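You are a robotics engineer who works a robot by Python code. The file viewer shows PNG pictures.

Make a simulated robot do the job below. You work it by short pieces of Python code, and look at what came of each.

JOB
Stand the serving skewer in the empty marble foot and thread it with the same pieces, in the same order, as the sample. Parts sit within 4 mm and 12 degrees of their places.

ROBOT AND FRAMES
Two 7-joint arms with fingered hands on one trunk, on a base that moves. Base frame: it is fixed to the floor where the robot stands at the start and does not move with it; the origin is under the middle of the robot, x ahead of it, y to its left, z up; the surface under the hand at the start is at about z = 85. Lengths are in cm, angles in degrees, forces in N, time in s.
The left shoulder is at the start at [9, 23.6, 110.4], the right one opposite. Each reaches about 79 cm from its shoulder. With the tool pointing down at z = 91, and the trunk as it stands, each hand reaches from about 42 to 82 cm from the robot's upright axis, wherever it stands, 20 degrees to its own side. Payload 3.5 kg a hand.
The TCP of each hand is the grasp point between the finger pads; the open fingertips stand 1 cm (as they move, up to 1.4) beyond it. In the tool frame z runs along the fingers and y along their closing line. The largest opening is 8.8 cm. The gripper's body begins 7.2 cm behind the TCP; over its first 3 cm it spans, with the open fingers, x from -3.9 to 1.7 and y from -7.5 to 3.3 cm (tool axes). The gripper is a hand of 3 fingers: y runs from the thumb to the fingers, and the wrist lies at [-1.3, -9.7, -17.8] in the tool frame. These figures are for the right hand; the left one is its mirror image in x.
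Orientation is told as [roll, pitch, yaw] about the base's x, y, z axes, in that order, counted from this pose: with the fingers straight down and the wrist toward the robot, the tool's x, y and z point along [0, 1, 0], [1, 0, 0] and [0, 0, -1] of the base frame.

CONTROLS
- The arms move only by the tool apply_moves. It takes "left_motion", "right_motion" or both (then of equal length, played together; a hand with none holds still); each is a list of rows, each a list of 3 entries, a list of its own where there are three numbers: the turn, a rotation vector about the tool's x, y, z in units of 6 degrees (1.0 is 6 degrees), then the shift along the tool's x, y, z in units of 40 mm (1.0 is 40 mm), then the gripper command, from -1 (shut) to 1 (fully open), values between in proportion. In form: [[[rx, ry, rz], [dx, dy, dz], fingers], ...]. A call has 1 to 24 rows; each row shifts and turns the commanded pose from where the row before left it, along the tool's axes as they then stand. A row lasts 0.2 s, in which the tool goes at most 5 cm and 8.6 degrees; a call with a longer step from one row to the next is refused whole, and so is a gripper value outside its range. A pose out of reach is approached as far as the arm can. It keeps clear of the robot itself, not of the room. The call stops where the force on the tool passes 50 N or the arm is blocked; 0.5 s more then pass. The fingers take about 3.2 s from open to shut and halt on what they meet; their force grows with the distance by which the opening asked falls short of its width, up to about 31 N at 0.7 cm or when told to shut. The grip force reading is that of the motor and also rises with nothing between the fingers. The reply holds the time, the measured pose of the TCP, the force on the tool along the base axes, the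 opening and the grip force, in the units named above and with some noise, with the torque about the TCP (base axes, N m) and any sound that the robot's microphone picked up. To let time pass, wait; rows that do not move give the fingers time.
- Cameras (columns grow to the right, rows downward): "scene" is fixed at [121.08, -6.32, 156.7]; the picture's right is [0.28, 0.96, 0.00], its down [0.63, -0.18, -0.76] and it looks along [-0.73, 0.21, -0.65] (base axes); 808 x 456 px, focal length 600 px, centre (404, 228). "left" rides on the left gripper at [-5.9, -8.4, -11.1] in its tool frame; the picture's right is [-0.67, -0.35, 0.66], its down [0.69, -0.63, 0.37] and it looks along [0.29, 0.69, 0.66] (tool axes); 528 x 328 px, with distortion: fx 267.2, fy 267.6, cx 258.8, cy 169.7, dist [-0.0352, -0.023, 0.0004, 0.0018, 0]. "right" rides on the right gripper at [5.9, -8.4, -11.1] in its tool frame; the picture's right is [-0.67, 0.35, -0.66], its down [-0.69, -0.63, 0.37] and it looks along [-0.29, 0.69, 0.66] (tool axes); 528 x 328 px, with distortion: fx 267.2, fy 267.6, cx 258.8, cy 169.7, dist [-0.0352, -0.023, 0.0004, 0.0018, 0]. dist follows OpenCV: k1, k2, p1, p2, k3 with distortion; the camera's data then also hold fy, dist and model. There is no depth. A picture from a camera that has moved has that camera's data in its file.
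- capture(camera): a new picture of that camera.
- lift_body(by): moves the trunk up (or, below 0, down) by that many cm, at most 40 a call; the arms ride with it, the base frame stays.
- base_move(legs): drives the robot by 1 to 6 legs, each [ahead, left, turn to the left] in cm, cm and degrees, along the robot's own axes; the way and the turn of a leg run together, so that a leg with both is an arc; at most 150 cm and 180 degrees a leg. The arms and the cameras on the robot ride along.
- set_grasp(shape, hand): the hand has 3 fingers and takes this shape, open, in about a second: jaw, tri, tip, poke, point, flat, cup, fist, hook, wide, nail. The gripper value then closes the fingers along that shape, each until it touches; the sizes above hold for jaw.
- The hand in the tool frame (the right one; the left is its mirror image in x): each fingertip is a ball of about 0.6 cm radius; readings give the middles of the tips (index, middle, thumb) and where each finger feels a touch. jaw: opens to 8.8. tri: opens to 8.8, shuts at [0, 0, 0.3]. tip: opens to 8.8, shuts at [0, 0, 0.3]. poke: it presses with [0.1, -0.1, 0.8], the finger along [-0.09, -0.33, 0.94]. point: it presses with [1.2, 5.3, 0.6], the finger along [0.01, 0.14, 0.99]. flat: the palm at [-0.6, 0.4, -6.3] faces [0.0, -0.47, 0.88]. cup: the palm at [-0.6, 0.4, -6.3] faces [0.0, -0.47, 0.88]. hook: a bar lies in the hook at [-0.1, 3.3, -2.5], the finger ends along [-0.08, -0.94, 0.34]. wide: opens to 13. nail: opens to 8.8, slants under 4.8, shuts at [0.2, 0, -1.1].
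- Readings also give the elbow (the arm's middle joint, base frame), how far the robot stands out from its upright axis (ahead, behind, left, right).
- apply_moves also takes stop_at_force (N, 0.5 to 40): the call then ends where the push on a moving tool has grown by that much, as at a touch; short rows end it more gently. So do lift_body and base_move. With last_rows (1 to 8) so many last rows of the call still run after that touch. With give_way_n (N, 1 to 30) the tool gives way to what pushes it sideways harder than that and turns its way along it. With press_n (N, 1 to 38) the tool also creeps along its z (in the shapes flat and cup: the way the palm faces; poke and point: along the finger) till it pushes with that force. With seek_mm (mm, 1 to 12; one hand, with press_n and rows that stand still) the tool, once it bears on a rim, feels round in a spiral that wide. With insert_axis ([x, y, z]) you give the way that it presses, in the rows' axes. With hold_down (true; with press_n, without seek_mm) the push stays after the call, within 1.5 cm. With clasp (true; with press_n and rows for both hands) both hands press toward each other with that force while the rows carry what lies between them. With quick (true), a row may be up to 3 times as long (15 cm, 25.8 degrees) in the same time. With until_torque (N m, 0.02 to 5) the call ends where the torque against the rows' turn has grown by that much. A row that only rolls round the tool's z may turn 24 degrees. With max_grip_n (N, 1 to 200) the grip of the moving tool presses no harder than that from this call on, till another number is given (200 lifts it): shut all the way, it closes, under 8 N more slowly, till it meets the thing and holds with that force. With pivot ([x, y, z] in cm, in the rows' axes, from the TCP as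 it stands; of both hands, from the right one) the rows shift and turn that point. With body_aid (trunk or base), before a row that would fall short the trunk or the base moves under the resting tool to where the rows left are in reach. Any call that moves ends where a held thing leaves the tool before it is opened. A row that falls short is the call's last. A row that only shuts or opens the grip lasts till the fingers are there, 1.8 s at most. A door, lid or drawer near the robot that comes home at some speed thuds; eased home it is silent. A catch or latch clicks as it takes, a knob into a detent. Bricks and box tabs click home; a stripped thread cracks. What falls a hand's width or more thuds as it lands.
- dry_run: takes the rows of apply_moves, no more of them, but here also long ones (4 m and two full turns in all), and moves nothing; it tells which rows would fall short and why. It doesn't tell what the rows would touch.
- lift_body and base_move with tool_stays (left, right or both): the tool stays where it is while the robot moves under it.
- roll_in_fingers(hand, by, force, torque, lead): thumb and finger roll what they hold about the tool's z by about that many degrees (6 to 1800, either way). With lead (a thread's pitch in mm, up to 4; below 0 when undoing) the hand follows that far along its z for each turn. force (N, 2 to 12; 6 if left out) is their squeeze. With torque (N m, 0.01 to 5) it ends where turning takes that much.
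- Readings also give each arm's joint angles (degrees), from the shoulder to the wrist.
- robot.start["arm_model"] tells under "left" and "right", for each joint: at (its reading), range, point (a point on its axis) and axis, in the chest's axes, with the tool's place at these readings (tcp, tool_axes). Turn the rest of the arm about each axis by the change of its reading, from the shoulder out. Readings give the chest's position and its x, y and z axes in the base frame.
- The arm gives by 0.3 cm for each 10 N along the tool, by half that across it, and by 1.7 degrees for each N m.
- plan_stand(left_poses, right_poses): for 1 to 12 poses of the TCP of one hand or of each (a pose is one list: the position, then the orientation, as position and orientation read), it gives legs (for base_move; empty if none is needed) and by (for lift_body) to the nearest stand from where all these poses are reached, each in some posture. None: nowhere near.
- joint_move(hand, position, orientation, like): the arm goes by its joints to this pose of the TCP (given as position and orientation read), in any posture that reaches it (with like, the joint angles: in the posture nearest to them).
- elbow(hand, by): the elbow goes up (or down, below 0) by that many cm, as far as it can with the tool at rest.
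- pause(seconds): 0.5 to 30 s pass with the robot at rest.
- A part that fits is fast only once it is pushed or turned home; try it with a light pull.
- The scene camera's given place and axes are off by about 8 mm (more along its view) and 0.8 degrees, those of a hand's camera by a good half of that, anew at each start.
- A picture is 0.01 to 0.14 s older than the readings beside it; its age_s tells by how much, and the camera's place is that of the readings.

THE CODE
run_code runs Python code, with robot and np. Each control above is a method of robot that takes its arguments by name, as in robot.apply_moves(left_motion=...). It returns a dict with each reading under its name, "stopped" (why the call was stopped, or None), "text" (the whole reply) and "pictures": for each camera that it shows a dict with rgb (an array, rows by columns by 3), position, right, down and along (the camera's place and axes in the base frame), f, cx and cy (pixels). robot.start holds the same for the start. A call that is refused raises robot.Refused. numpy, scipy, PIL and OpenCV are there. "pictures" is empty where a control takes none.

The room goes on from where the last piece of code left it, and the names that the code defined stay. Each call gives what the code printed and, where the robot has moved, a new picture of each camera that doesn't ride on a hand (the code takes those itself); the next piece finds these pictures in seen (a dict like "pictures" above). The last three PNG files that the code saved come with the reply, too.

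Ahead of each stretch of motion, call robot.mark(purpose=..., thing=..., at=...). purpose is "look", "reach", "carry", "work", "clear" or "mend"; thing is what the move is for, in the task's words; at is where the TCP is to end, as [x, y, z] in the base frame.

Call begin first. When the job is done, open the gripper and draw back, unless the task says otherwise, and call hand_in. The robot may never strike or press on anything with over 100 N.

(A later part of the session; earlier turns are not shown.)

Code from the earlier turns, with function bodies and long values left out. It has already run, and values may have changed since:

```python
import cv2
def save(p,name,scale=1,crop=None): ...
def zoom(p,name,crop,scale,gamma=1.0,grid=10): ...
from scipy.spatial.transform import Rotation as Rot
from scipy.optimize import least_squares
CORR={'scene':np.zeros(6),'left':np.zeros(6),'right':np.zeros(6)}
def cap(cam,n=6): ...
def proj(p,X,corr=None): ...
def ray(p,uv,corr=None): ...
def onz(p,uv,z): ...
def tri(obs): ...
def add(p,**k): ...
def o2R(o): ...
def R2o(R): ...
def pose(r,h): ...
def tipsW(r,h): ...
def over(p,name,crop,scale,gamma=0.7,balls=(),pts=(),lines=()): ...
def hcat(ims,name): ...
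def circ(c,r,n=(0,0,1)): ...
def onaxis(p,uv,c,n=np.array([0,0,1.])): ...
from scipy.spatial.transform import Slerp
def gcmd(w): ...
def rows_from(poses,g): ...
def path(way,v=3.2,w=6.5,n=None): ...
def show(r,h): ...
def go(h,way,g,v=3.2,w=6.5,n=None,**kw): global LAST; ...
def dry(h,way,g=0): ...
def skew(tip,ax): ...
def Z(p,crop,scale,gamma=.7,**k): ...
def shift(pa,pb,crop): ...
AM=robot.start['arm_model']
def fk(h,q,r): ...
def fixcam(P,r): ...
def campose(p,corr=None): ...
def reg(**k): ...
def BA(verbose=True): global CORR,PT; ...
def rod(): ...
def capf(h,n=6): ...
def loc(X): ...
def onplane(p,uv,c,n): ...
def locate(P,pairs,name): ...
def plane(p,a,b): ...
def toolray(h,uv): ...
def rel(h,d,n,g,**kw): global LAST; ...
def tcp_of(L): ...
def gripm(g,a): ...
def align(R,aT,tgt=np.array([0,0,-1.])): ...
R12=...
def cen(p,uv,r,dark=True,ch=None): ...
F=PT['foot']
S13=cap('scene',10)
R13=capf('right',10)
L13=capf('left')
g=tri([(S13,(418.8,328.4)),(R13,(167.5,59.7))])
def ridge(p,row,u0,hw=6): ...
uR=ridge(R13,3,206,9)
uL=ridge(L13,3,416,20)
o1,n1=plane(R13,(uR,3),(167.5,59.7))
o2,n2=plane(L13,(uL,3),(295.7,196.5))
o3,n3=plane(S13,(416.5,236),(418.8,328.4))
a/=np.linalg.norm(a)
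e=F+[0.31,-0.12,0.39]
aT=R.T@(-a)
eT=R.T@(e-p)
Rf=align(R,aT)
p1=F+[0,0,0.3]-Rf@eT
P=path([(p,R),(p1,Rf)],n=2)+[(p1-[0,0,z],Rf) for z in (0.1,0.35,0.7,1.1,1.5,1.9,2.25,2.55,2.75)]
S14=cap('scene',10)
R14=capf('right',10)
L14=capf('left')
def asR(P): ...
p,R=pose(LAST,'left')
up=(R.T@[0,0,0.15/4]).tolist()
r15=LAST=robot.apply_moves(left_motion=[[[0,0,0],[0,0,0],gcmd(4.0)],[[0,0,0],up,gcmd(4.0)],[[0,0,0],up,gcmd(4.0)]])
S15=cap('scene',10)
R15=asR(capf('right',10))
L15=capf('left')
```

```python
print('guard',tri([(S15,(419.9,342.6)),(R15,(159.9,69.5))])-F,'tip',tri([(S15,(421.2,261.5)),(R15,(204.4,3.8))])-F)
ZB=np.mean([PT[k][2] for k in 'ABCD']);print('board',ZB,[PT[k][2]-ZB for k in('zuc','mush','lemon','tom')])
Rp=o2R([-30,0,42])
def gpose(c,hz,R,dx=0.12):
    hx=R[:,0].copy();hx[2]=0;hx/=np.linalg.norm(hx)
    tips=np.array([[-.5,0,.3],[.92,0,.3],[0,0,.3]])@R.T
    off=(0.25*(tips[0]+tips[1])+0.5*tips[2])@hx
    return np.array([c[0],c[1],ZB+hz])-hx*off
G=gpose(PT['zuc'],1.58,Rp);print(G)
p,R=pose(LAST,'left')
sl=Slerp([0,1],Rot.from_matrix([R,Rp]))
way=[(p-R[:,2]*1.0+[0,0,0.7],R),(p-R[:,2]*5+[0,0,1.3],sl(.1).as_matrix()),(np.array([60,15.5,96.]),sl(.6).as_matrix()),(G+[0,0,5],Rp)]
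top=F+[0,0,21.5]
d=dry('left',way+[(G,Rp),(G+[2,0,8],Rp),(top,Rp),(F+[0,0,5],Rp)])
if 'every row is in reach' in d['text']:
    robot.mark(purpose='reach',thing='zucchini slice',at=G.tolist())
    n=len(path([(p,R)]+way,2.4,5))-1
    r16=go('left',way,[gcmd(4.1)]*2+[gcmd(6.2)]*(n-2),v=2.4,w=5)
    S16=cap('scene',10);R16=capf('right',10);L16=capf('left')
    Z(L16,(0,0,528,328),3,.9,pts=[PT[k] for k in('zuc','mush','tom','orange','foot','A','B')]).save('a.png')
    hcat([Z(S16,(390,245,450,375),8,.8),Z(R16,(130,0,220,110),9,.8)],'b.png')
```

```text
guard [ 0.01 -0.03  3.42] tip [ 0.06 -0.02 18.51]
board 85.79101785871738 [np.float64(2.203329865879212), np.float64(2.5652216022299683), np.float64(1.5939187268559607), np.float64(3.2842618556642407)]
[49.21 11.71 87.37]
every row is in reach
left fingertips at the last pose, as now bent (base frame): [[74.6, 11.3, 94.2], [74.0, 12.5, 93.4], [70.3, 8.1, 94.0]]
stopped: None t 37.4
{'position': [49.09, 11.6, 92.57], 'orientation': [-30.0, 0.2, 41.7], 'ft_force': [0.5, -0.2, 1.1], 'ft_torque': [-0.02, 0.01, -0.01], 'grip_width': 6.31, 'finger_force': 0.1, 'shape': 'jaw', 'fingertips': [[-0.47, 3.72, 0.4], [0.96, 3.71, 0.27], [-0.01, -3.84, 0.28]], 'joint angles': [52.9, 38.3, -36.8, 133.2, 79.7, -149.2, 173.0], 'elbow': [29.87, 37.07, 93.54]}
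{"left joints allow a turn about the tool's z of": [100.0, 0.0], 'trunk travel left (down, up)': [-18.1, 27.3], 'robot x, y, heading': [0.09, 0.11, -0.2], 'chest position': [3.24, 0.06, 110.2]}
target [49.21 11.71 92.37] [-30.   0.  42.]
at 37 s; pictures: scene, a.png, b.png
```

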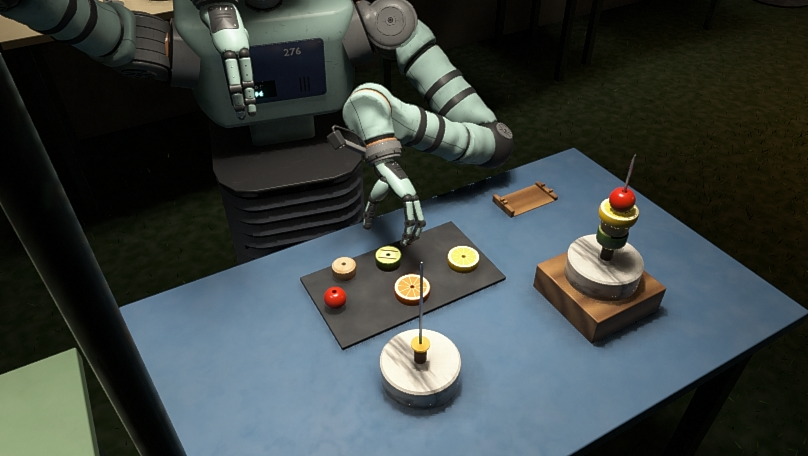

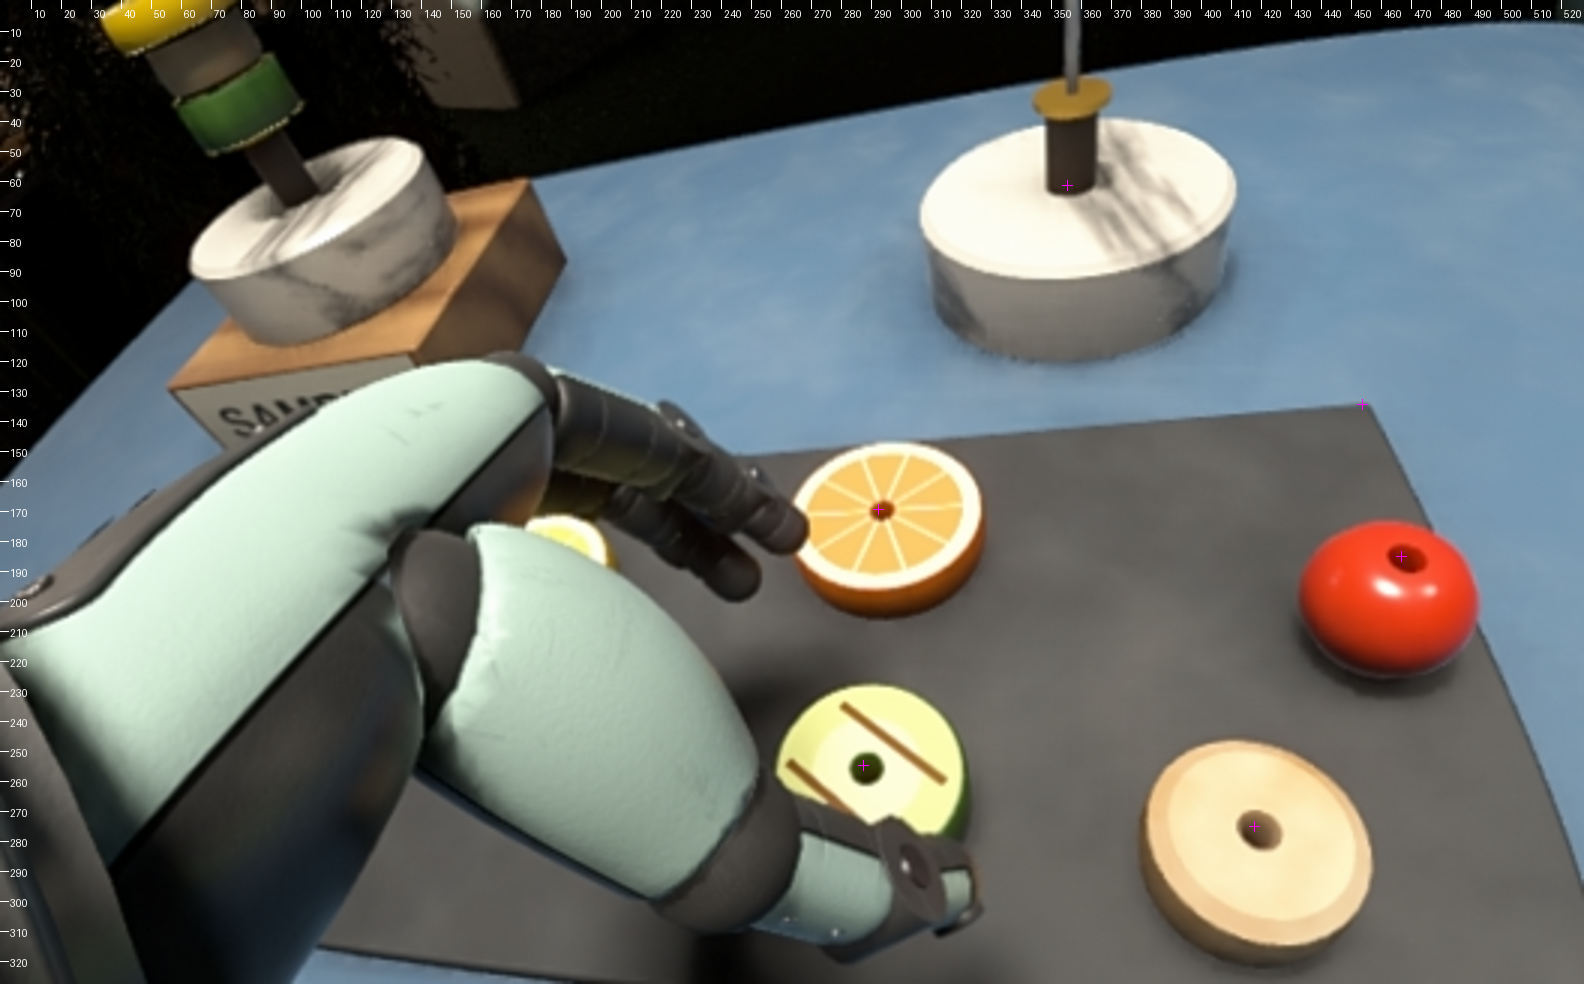

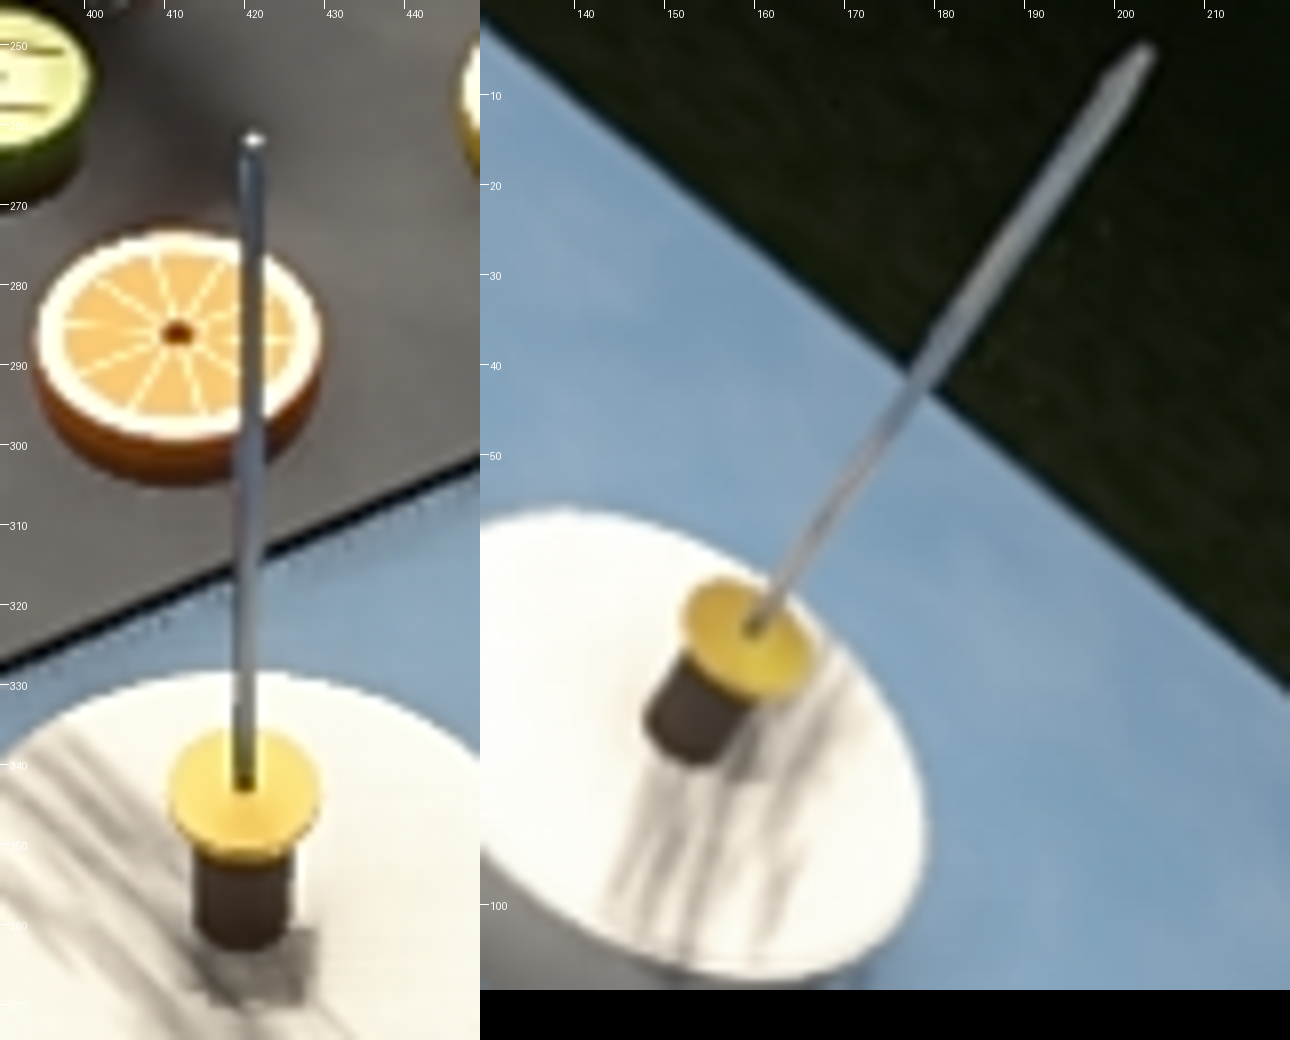

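```python
reg(L16=L16)
add(L16,zuc=cen(L16,(288.3,255.7),8.5),mush=(419.4,276.2),tom=(468.5,185.6),orange=(293.6,169.6),B=(455.8,133.5),p2=(175.3,58.8),p4=(55.5,128.7),gF=(357,31))
add(S16,gF=(419.95,342.6),tipF=(421.1,261.6))
print(shift(R12,R16,(110,140,170,215)))
R16['id']='R12'
for k in('position','right','down','along'):R16[k]=R12[k]
add(R16,gF=(159.6,69.6),tipF=(204.1,4.3))
BA(['gF','tipF','foot','zuc','mush','tom','lemon','A','B','C','D']);F=PT['foot']
def chain(h,q,r):
    m=AM[h];pts=[np.array(x,float) for x in m['point']]+[np.array(m['tcp'],float)];R=np.array(m['tool_axes']).T
    for i in range(6,-1,-1):
        a=np.array(m['axis'][i]);a/=np.linalg.norm(a);Q=cv2.Rodrigues(a*np.radians(q[i]-m['at'][i]))[0];c=np.array(m['point'][i])
        for j in range(i+1,8): pts[j]=c+Q@(pts[j]-c)
        R=Q@R
    A=np.array(r['chest axes']).T
    return np.array(r['chest position'])+np.array(pts)@A.T,A@R
def ik(h,p,R,ez,q0):
    def f(q):
        P,Rq=chain(h,q,LAST);return np.r_[P[7]-p,np.degrees(Rot.from_matrix(Rq@R.T).as_rotvec())*.5,(P[3][2]-ez)*.3,(q-q0)*1e-3]
    s=least_squares(f,q0);return s.x,chain(h,s.x,LAST)[0][3]
q0=np.array(LAST['left_joint angles'])
for yw in(42,30):
  for nm,pp in(('zuc',G),('mush',gpose(PT['mush'],1.7,Rp)),('lemon',gpose(PT['lemon'],1.4,Rp)),('top',top),('low',F+[0,0,5])):
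    for ez in(94,102,110): print(yw,nm,ez,*[np.round(x) for x in ik('left',pp,o2R([-30,0,yw]),ez,q0)])
```

```text
(0.999, array([-0.13,  0.07]))
cost 28.11557688770938
scene [ 0.5  -0.02  0.03  0.19 -0.21  0.34] [0.24 0.23 0.2  0.15 0.15 0.1 ]
left [-0.42 -0.09  0.48 -0.23 -0.05  0.4 ] [0.09 0.13 0.09 0.14 0.15 0.14]
right [-0.2   0.01 -0.22 -0.21 -0.04  0.1 ] [0.19 0.18 0.17 0.2  0.2  0.17]
L0 [ 0.04 -0.03  0.05  0.02 -0.02 -0.13] [0.09 0.09 0.09 0.1  0.1  0.09]
R0 [ 0.01 -0.02  0.02 -0.03 -0.02 -0.02] [0.1  0.1  0.1  0.11 0.11 0.1 ]
L1 [-0.1   0.05 -0.19 -0.04  0.09  0.04] [0.06 0.06 0.08 0.11 0.11 0.08]
L2 [ 0.06 -0.02  0.08  0.01 -0.01  0.01] [0.06 0.05 0.07 0.11 0.1  0.08]
L3 [ 0.02  0.08  0.01  0.    0.02 -0.06] [0.05 0.05 0.07 0.11 0.11 0.08]
L4 [-0.07  0.    0.01  0.02  0.02 -0.02] [0.06 0.05 0.07 0.11 0.11 0.08]
L8 [-0.02 -0.04  0.07 -0.   -0.09  0.11] [0.06 0.06 0.07 0.11 0.11 0.09]
L12 [ 0.04 -0.02  0.07  0.   -0.02 -0.  ] [0.1  0.1  0.1  0.12 0.12 0.12]
R12 [-0.03  0.05 -0.02  0.04  0.05 -0.01] [0.1  0.1  0.1  0.11 0.11 0.1 ]
L16 [ 0.04  0.06 -0.04  0.01  0.04  0.04] [0.08 0.08 0.07 0.09 0.11 0.1 ]
foot [72.22 10.22 89.15] [0.12 0.08 0.12] [0.15, 0.18, 0.13, 0.13, 0.05]
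lemon [52.75 23.95 87.39] [0.12 0.09 0.13] [0.01, 0.01]
zuc [49.25 11.69 87.97] [0.12 0.08 0.13] [0.16, 0.09, 0.18, 0.09]
mush [49.72  4.02 88.32] [0.13 0.08 0.13] [0.2, 0.19, 0.1, 0.06]
tom [56.11  1.29 89.03] [0.13 0.08 0.12] [0.17, 0.18, 0.06, 0.1]
A [48.32 -3.22 85.8 ] [0.15 0.1  0.11] [0.3, 0.18]
B [64.71  0.58 85.81] [0.14 0.08 0.12] [0.06, 0.03, 0.22, 0.41, 0.41]
C [57.93 29.6  85.8 ] [0.12 0.09 0.11] [0.16, 0.18, 0.04]
D [41.49 25.8  85.8 ] [0.13 0.1  0.12] [0.19, 0.1]
gF [72.16 10.19 92.47] [0.13 0.08 0.11] [0.26, 0.12, 0.36]
tipF [ 72.2   10.18 107.59] [0.14 0.08 0.11] [0.1, 0.1]
42 zuc 94 [  52.   44.  -47.  130.   63. -130.  167.] [29. 39. 94.]
42 zuc 102 [  68.   53.  -66.  131.   66. -119.  178.] [ 32.  41. 102.]
42 zuc 110 [  87.   57.  -87.  131.   66. -107.  187.] [ 34.  40. 110.]
42 mush 94 [  61.   31.  -55.  121.   67. -139.  178.] [33. 32. 94.]
42 mush 102 [  76.   39.  -71.  122.   73. -128.  188.] [ 36.  34. 102.]
42 mush 110 [  93.   42.  -89.  122.   74. -114.  195.] [ 38.  33. 110.]
42 lemon 94 [  34.   55.  -24.  126.   56. -103.  135.] [21. 46. 94.]
42 lemon 102 [ 47.  70. -44. 127.  56. -92. 147.] [ 23.  49. 102.]
42 lemon 110 [ 70.  78. -73. 128.  54. -81. 158.] [ 25.  49. 110.]
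42 top 94 [  86.    2.   13.   70.   23. -117.   97.] [ 38.  16. 104.]
42 top 102 [  88.    3.   14.   67.   23. -117.   97.] [ 38.  16. 105.]
42 top 110 [  92.   28.  -28.   65.   64. -113.  121.] [ 39.  26. 110.]
42 low 94 [ 68.  -1.   7.  72.  14. -98.  93.] [34. 17. 95.]
42 low 102 [ 77.  30. -41.  72.  54. -94. 125.] [ 37.  30. 102.]
42 low 110 [ 92.  40. -72.  73.  69. -79. 136.] [ 38.  32. 110.]
30 zuc 94 [  47.   47.  -43.  131.   57. -112.  145.] [27. 42. 94.]
30 zuc 102 [  63.   58.  -61.  132.   58. -102.  157.] [ 30.  44. 102.]
30 zuc 110 [ 84.  63. -85. 132.  56. -91. 168.] [ 32.  43. 110.]
30 mush 94 [  58.   36.  -52.  124.   58. -121.  156.] [32. 35. 94.]
30 mush 102 [  73.   45.  -69.  124.   62. -111.  168.] [ 35.  37. 102.]
30 mush 110 [ 91.  48. -88. 125.  63. -99. 177.] [ 37.  36. 110.]
30 lemon 94 [ 30.  56. -19. 124.  58. -90. 115.] [20. 47. 94.]
30 lemon 102 [ 41.  72. -37. 125.  56. -77. 127.] [ 21.  50. 102.]
30 lemon 110 [ 65.  82. -68. 126.  51. -65. 139.] [ 23.  50. 110.]
30 top 94 [  85.    5.   14.   70.   33. -115.   87.] [ 38.  18. 104.]
30 top 102 [  88.    6.   14.   67.   33. -115.   86.] [ 38.  18. 105.]
30 top 110 [  91.   31.  -28.   65.   69. -104.  107.] [ 39.  28. 110.]
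30 low 94 [ 67.   2.   9.  72.  24. -95.  79.] [34. 19. 95.]
30 low 102 [ 76.  33. -40.  73.  58. -84. 109.] [ 37.  31. 102.]
30 low 110 [ 91.  44. -72.  73.  70. -68. 119.] [ 38.  33. 110.]
at 37 s; pictures: none, as the robot has not moved
```

```python
ZB=np.mean([PT[k][2] for k in 'ABCD'])
Rp=o2R([-30,0,26]);G=gpose(PT['zuc'],1.6,Rp)
robot.mark(purpose='reach',thing='zucchini slice',at=G.tolist())
r=go('left',[(G+[0,0,3.2],Rp)],gcmd(5.9),v=1.2,w=5)
if LAST['left_elbow'][2]<97:
    LAST=robot.elbow(hand='left',by=8);show(LAST,'left')
r17=go('left',[(G,Rp)],gcmd(5.9),v=1.1,stop_at_force=4)
L17=capf('left');S17=cap('scene')
print(tipsW(r17,'left')-[*PT['zuc'][:2],ZB])
hcat([Z(L17,(200,90,528,328),3,.9,pts=[PT[k] for k in('zuc','mush','tom','orange','B')]),Z(S17,(350,215,440,310),8,.8)],'a.png')
```

```text
stopped: None t 38.7
{'position': [49.2, 11.65, 90.61], 'orientation': [-30.0, 0.0, 26.3], 'ft_force': [-0.6, -0.8, 0.0], 'ft_torque': [-0.01, -0.01, 0.0], 'grip_width': 5.98, 'finger_force': 0.1, 'shape': 'jaw', 'fingertips': [[-0.51, 3.44, 0.41], [0.89, 3.6, 0.32], [0.04, -3.58, 0.35]], 'joint angles': [46.9, 44.6, -33.6, 133.0, 64.5, -117.5, 139.4], 'elbow': [27.03, 40.91, 93.17]}
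{"left joints allow a turn about the tool's z of": [70.0, -20.0], 'trunk travel left (down, up)': [-18.1, 27.3], 'robot x, y, heading': [0.09, 0.11, -0.2], 'chest position': [3.23, 0.08, 110.19]}
target [49.23 11.74 90.6 ] [-30.   0.  26.]
stopped: None t 39.5
{'position': [49.27, 11.59, 90.5], 'orientation': [-30.0, -0.1, 26.5], 'ft_force': [0.2, 0.1, -0.1], 'ft_torque': [-0.03, 0.0, 0.03], 'grip_width': 5.98, 'finger_force': 0.1, 'shape': 'jaw', 'fingertips': [[-0.56, 3.62, 0.42], [0.89, 3.6, 0.32], [0.04, -3.58, 0.35]], 'joint angles': [60.6, 58.1, -51.3, 133.7, 64.2, -104.6, 149.8], 'elbow': [29.43, 44.01, 101.55]}
{'trunk travel left (down, up)': [-18.1, 27.3], 'robot x, y, heading': [0.09, 0.11, -0.2], 'chest position': [3.21, 0.07, 110.24]}
stopped: None t 41.4
{'position': [49.25, 11.89, 87.62], 'orientation': [-30.0, 0.1, 25.8], 'ft_force': [0.9, 0.5, -0.4], 'ft_torque': [0.0, 0.03, 0.01], 'grip_width': 5.98, 'finger_force': 0.1, 'shape': 'jaw', 'fingertips': [[-0.56, 3.62, 0.42], [0.89, 3.6, 0.32], [0.04, -3.58, 0.35]], 'joint angles': [56.4, 57.2, -52.7, 131.9, 57.4, -99.7, 146.5], 'elbow': [28.44, 44.34, 99.5]}
{"left joints allow a turn about the tool's z of": [350.0, -20.0], 'trunk travel left (down, up)': [-18.1, 27.3], 'robot x, y, heading': [0.09, 0.11, -0.2], 'chest position': [3.22, 0.09, 110.23]}
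target [49.23 11.74 87.4 ] [-30.   0.  26.]
[[ 3.56  1.15  1.73]
 [ 2.97  2.32  1.09]
 [-3.17 -1.48  1.5 ]]
at 41 s; pictures: scene, a.png
```

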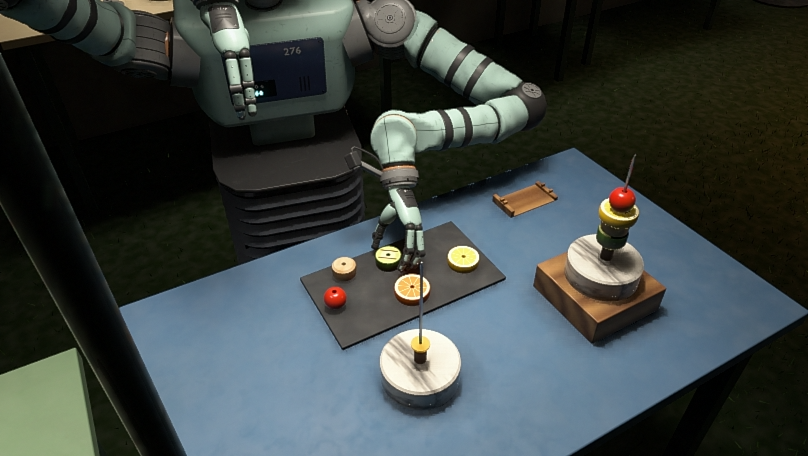

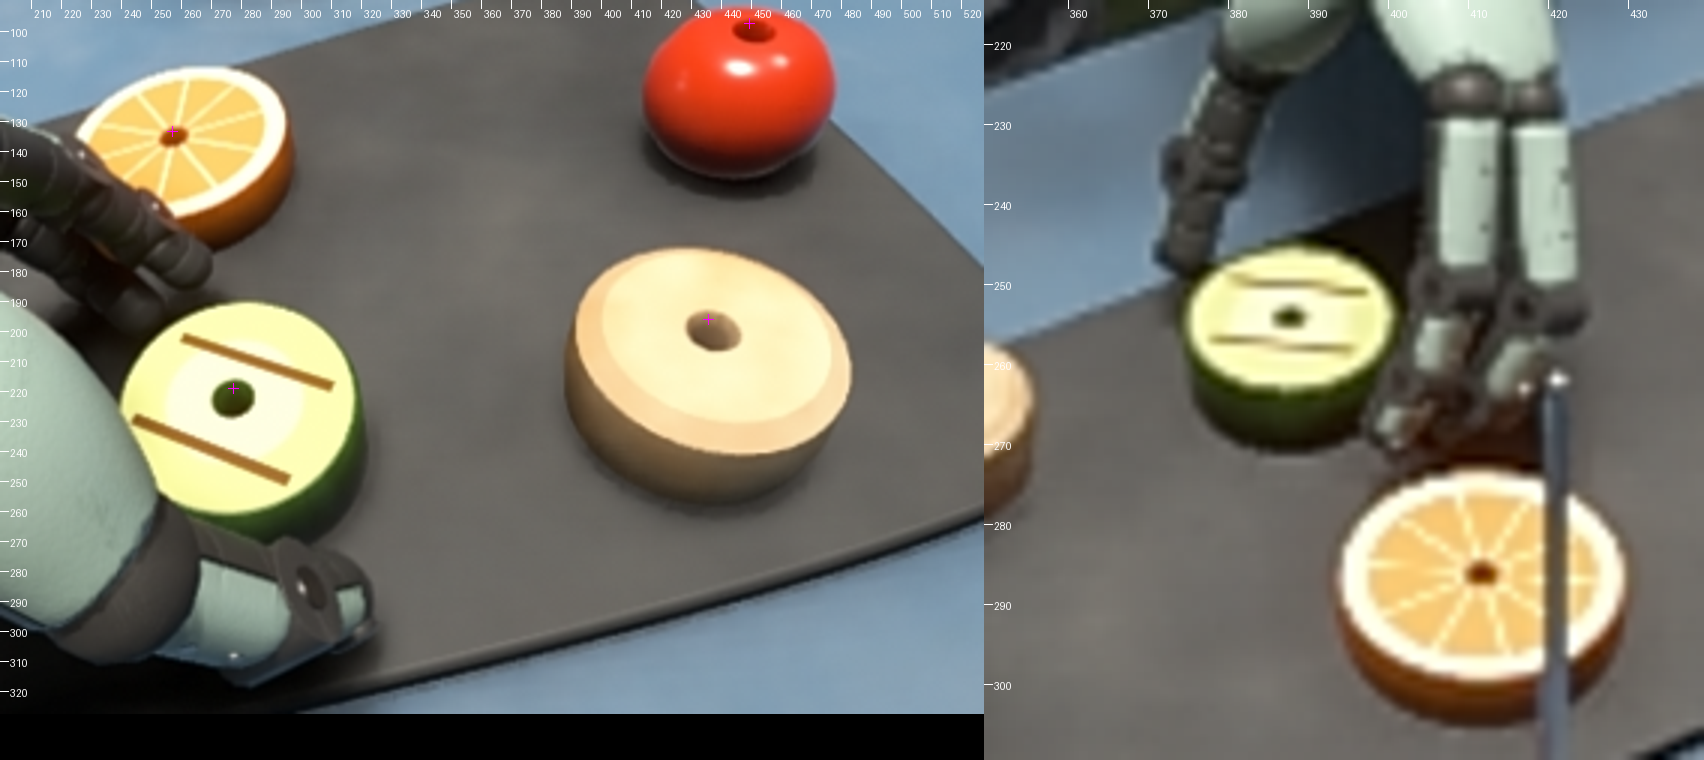

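```python
e=locate(L17,[(PT['zuc'],(277.3,222.3)),(PT['mush'],(437.3,199.7)),(PT['tom'],(450.8,99.2)),(PT['orange'],(257.3,134.8))],'L17')
def trim_close(d,w,force):
    global LAST
    p,R=pose(LAST,'left');print('trim',d)
    rows=([[[0,0,0],(R.T@d/4).tolist(),gcmd(w)]] if np.linalg.norm(d)>0.08 else [])+[[[0,0,0],[0,0,0],-1]]*3
    LAST=robot.apply_moves(left_motion=rows,max_grip_n=force);show(LAST,'left');return LAST
r18=trim_close(G-pose(LAST,'left')[0]-e[:3],5.9,7)
L18=capf('left');S18=cap('scene')
hcat([Z(L18,(200,90,528,328),3,.9,pts=[PT[k] for k in('zuc','mush','tom','orange','B')]),Z(S18,(350,215,440,310),8,.8)],'a.png')
```

```text
L17 [0.19 0.   0.01 0.02 0.   0.05] 0.27616476891688535
trim [-0.21 -0.15 -0.23]
stopped: None t 43.3
{'position': [49.03, 11.76, 87.33], 'orientation': [-30.0, 0.1, 25.8], 'ft_force': [-0.2, -0.3, 1.5], 'mean force': [0.28, 0.25, 0.16], 'ft_torque': [0.01, -0.01, 0.0], 'grip_width': 3.64, 'finger_force': 6.9, 'shape': 'jaw', 'fingertips': [[-0.49, 2.41, 0.33], [0.9, 2.3, 0.24], [0.05, -2.63, 0.18]], 'touch': [[-0.44, 2.13, 0.33], [0.83, 1.97, 0.5], [-0.08, -2.14, 0.37]], 'joint angles': [56.0, 57.0, -52.9, 132.2, 56.8, -100.0, 146.9], 'elbow': [28.28, 44.22, 99.48]}
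{"left joints allow a turn about the tool's z of": [350.0, -20.0], 'trunk travel left (down, up)': [-18.1, 27.3], 'robot x, y, heading': [0.09, 0.11, -0.2], 'chest position': [3.22, 0.09, 110.24]}
at 43 s; pictures: scene, a.png
```

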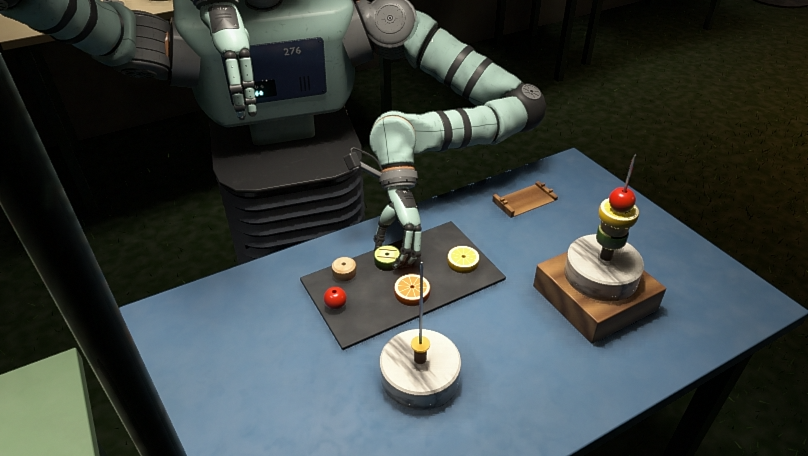

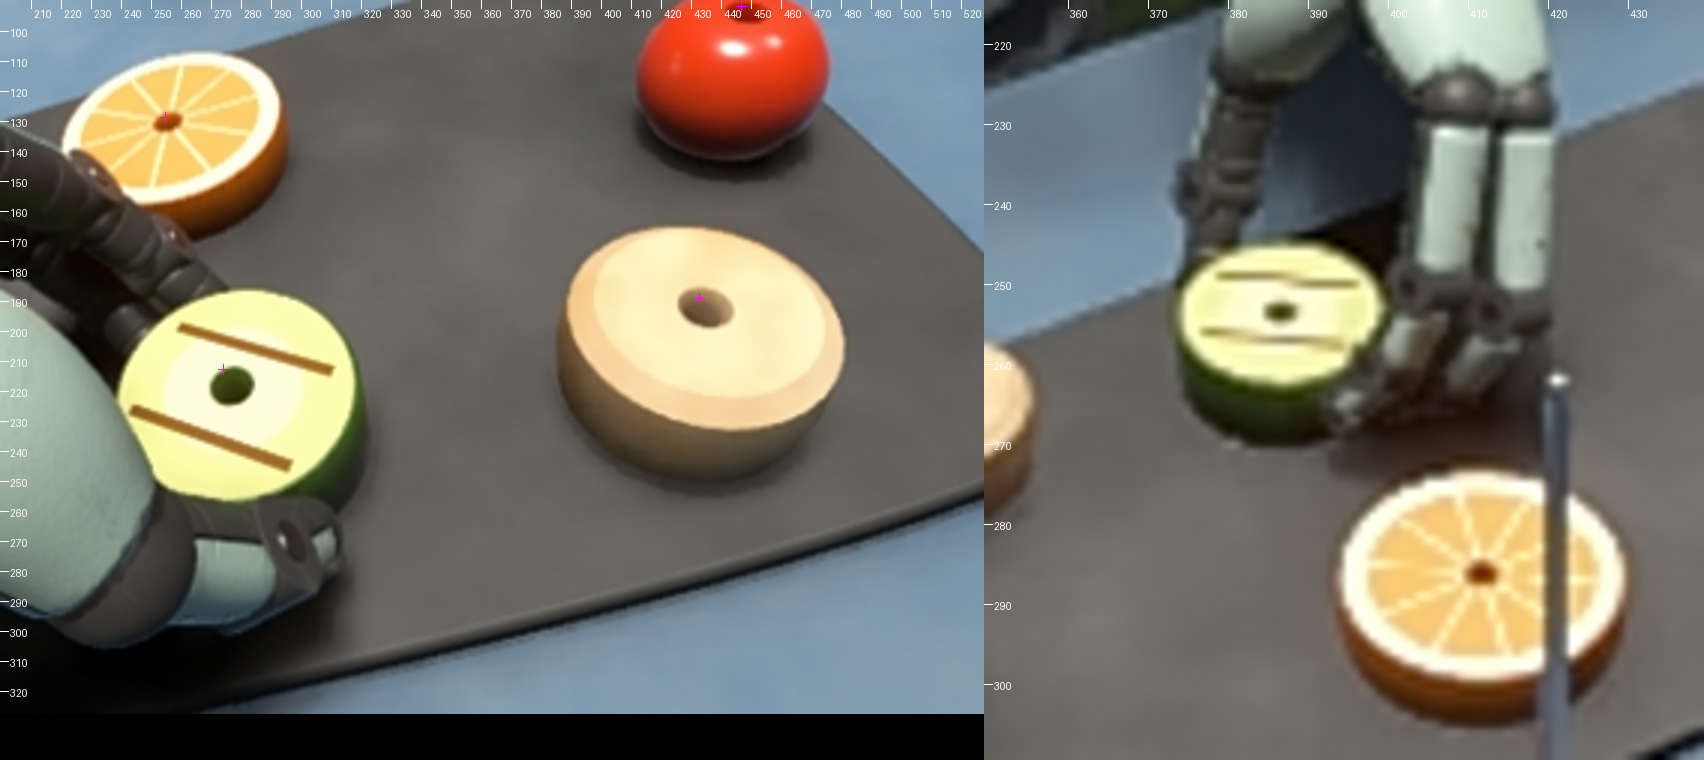

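```python
TIP=PT['tipF'].copy()
p,R=pose(LAST,'left')
hW=tri([(S18,(386.5,253.4)),(L18,(276.8-2,217.9-2.5))]);hT=R.T@(hW-p);print(hW,hT)
Rt=o2R([-30,0,30])
pt=TIP+[0,0,1.3+2.2]-Rt@hT
way=[(p+[0.8,0,6],R),(np.array([59.5,11,107.5]),Rt),(np.array([66,10.6,pt[2]+0.3]),Rt),(pt,Rt)]
robot.mark(purpose='carry',thing='zucchini slice',at=[pt[0],pt[1],F[2]+3.4+1.55])
r19=go('left',way,-1,v=3)
L19=capf('left',10);S19=cap('scene',10);R19=capf('right',10)
hcat([Z(L19,(200,150,400,328),5,.9,lines=[[TIP+[0,0,-z] for z in range(16)]]),Z(S19,(380,190,470,310),8,.8)],'a.png')
Z(R19,(0,0,264,240),3).save('b.png')
```

```text
[49.07 11.6  87.99] [-0.47 -0.04 -0.49]
stopped: None t 46.5
{'position': [72.13, 10.0, 110.42], 'orientation': [-29.8, 0.1, 29.8], 'ft_force': [0.7, -1.0, 0.4], 'ft_torque': [0.03, -0.01, 0.02], 'grip_width': 3.61, 'finger_force': 7.1, 'shape': 'jaw', 'fingertips': [[-0.49, 2.41, 0.33], [0.9, 2.3, 0.24], [0.0, -2.61, 0.23]], 'touch': [[-0.49, 2.01, 0.32], [0.88, 1.9, 0.38], [0.01, -2.22, 0.35]], 'joint angles': [96.1, 38.2, -42.9, 67.0, 78.3, -97.1, 110.7], 'elbow': [38.59, 30.33, 113.18]}
{"left joints allow a turn about the tool's z of": [100.0, -40.0], 'trunk travel left (down, up)': [-18.1, 27.3], 'robot x, y, heading': [0.09, 0.11, -0.2], 'chest position': [3.29, -0.08, 110.18]}
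target [ 72.15  10.33 110.43] [-30.   0.  30.]
at 46 s; pictures: scene, a.png, b.png
```

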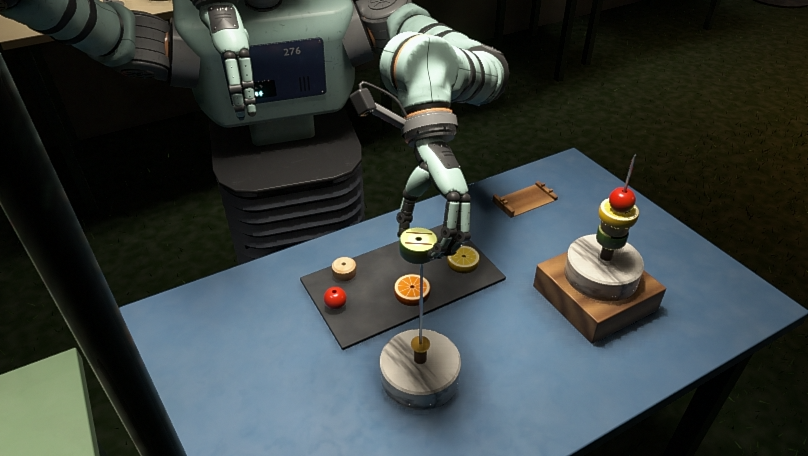

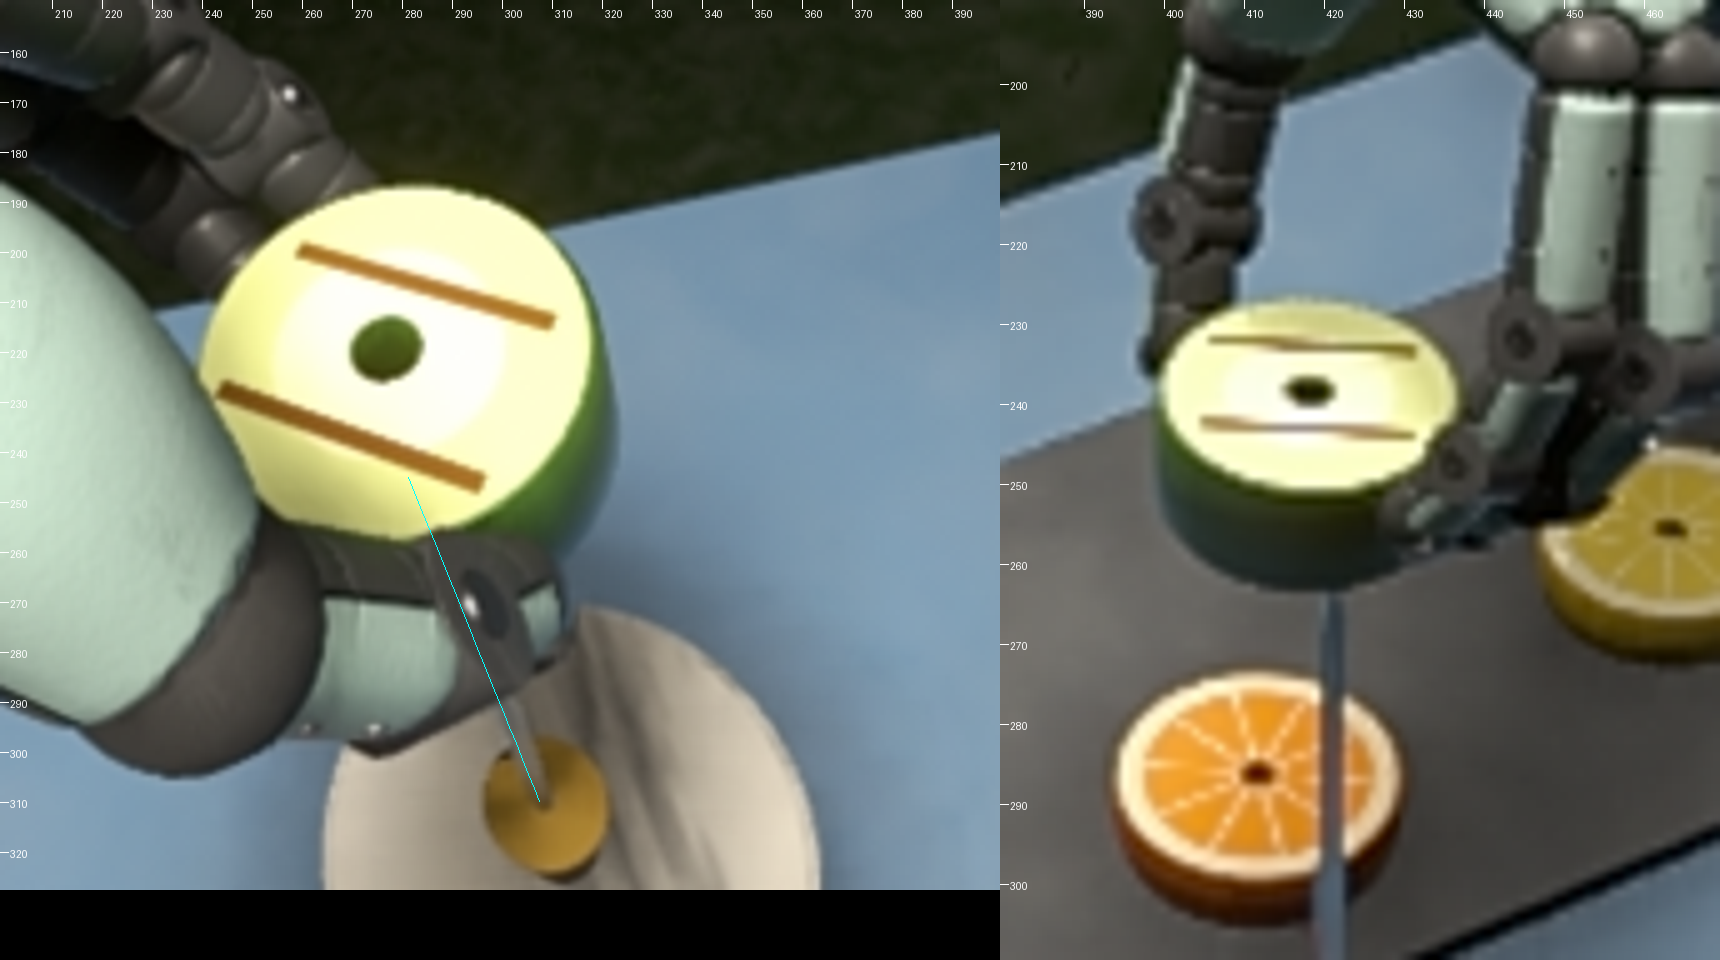

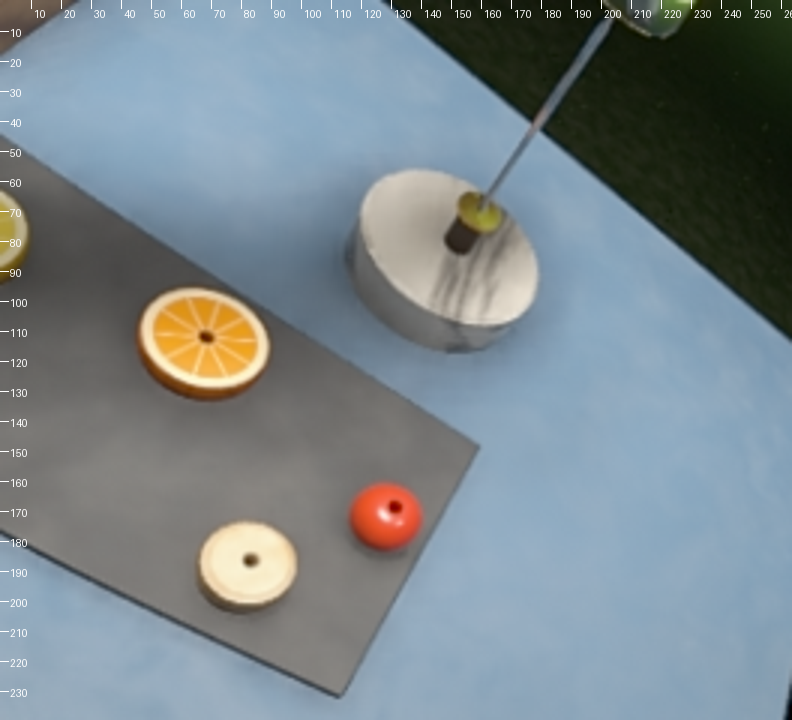

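```python
def hole_est(L,uvL,S,uvS,pairs,dist=None):
    Lc=dict(L);Lc['id']='x';C_=dict(CORR)
    def X(x):
        C_['x']=x[:6];o,d=ray(Lc,uvL,C_);return o+d*x[6]
    def f(x):
        H=X(x);r=[(proj(S,H)-uvS)/.3,x[:6]/.13]+[(proj(Lc,P,C_)-uv)/.5 for P,uv in pairs]
        if dist: r.append([(x[6]-dist)/.08])
        return np.concatenate(r)
    s=least_squares(f,np.r_[np.zeros(6),14.]);print('e',s.x,'cost',s.cost);return X(s.x)
d17=np.linalg.norm(campose(L17)[0]-PT['zuc']);print(d17)
locate(L18,[(PT['mush'],(434.7,192)),(PT['tom'],(448.8,92.7)),(PT['orange'],(255.4,130))],'L18')
h18=tri([(S18,(386.5,253.4)),(L18,(276.8,217.9))]);dz=np.linalg.norm(campose(L18)[0]-h18);print(h18,dz)
uS=cen(S19,(418.1,238.2),4.6);uL=cen(L19,(276.9,219.3),10);print(uS,uL)
H=hole_est(L19,uL,S19,uS,[(PT['gF'],(308.8,310.3))],dz);print(H-TIP)
print(hole_est(L19,uL,S19,uS,[(PT['gF'],(308.8,310.3))])-TIP)
print(shift(R12,R19,(60,140,170,215)))
locate(R19,[(PT['gF'],(159.6,69.6)),(PT['orange'],cen(R19,(68.4,111.8),4.5)),(PT['mush'],cen(R19,(83.3,186.2),5))],'R19')
mod=[circ(H,2.17),circ(H-[0,0,2.17],2.17),[TIP+[0,0,-z] for z in range(16)]]
hcat([Z(L19,(220,170,340,328),5,.9,lines=mod),Z(S19,(390,215,450,285),10,.8,lines=mod),Z(R19,(180,0,245,50),10,.6,lines=mod)],'a.png')
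```

```text
14.270145427032997
L18 [0.16 0.03 0.02 0.04 0.02 0.06] 0.3737787909001469
[49.07 11.57 87.99] 14.045462404153763
[418.29 238.69] [276.79 219.43]
e [-0.03  0.1   0.03  0.05  0.01  0.01 14.04] cost 0.44557823398181723
[-0.26 -0.31  3.47]
e [-0.02  0.1   0.01  0.04  0.01  0.01 14.02] cost 0.4237306769911296
[-0.26 -0.31  3.47]
(0.994, array([-0.36, -0.21]))
R19 [ 0.01  0.03 -0.02  0.02  0.01  0.01] 0.138819287466589
at 46 s; pictures: a.png
```

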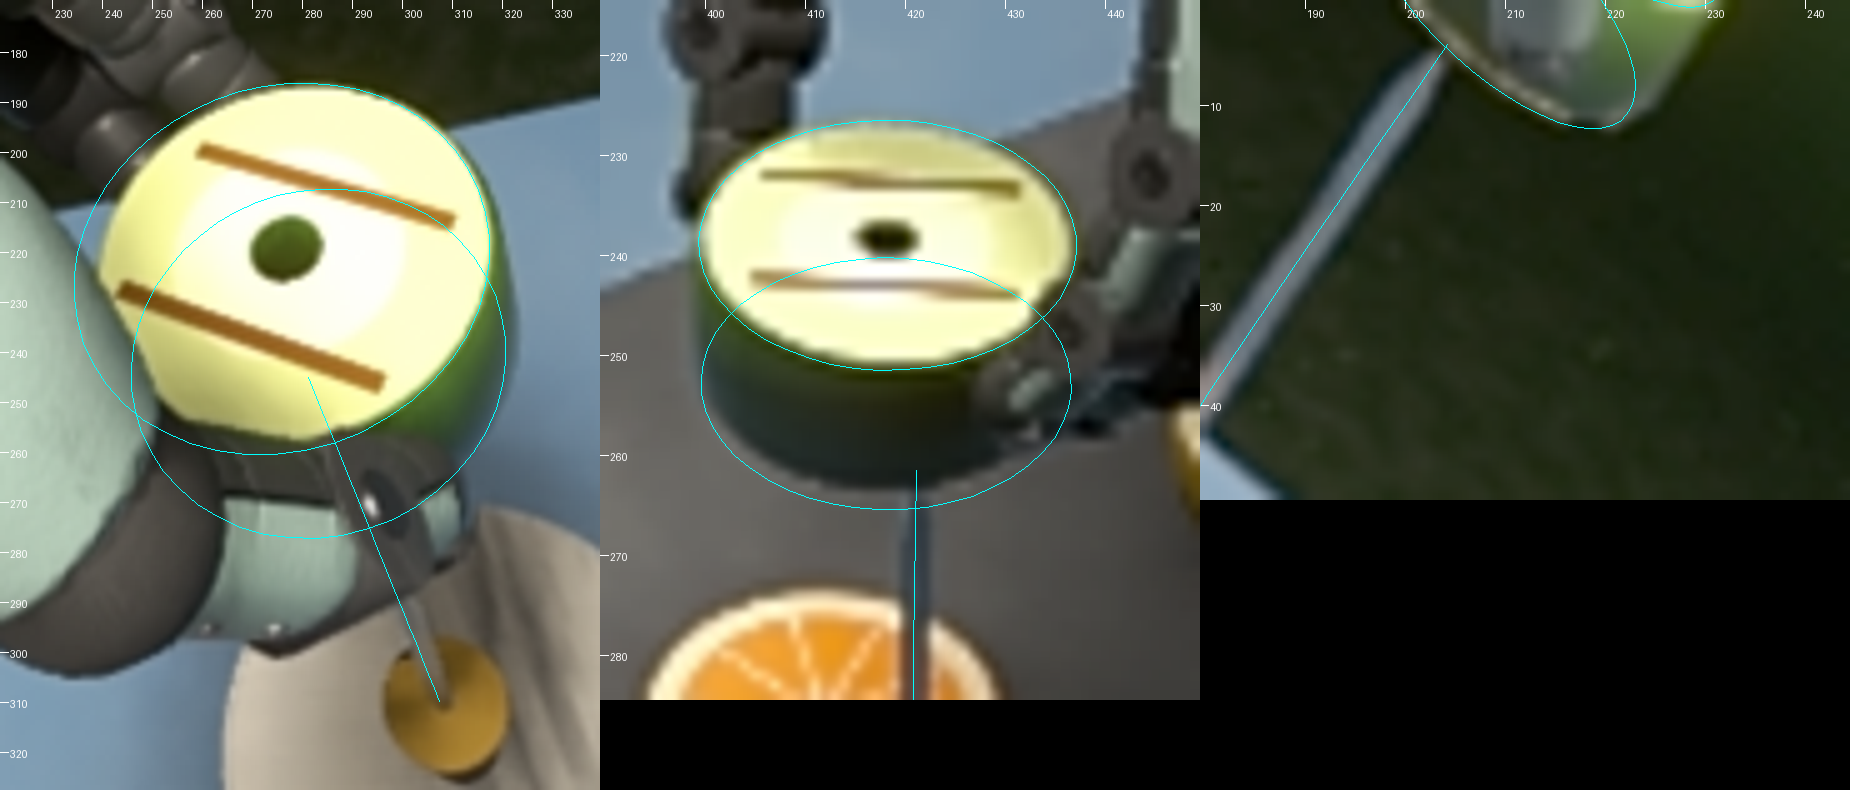

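```python
def est(uS0,uL0,pairs_fn=None,dist=None,chS=None,chL=None,rS=4.6,rL=10):
    global Ln,Sn,Rn
    Ln=capf('left',8);Sn=cap('scene',10);Rn=capf('right',8)
    uS=cen(Sn,uS0,rS,ch=chS);uL=cen(Ln,uL0,rL,ch=chL);print(uS,uL)
    H=hole_est(Ln,uL,Sn,uS,[],dist);print('off',H-TIP);return H,uS,uL
def view(H,r,t,name='a.png'):
    mod=[circ(H,r),circ(H-[0,0,t],r),[TIP+[0,0,-z] for z in range(16)]]
    v=int(proj(Sn,H)[1])
    hcat([Z(Ln,(220,150,350,328),5,.9,lines=mod,pts=[H]),Z(Sn,(390,v-30,455,v+55),10,.8,lines=mod,pts=[H]),Z(Rn,(150,0,245,90),6,.6,lines=mod)],name)
r20=rel('left',[0.27,0.31,-1.05],3,-1)
H2,uS,uL=est(proj(S19,H+[0.27,0.31,-1.05]),uL,dist=dz);view(H2,2.15,2.0)
```

```text
stopped: None t 47.5
{'position': [72.41, 10.38, 109.43], 'orientation': [-29.9, 0.0, 29.9], 'ft_force': [0.4, 0.4, 0.6], 'ft_torque': [0.01, -0.03, 0.0], 'grip_width': 3.61, 'finger_force': 7.2, 'shape': 'jaw', 'fingertips': [[-0.49, 2.41, 0.33], [0.9, 2.3, 0.24], [0.0, -2.61, 0.23]], 'touch': [[-0.46, 1.92, 0.37], [0.75, 1.9, 0.36], [-0.01, -2.18, 0.3]], 'joint angles': [94.7, 38.6, -43.0, 67.8, 77.2, -95.7, 110.3], 'elbow': [38.47, 30.48, 112.49]}
{"left joints allow a turn about the tool's z of": [100.0, -40.0], 'trunk travel left (down, up)': [-18.1, 27.3], 'robot x, y, heading': [0.09, 0.11, -0.2], 'chest position': [3.29, -0.05, 110.18]}
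[422.47 246.45] [276.8  219.42]
e [ 0.02  0.12  0.02  0.03 -0.01  0.01 14.05] cost 0.5327654591515182
off [0.08 0.09 2.46]
at 47 s; pictures: scene, a.png
```

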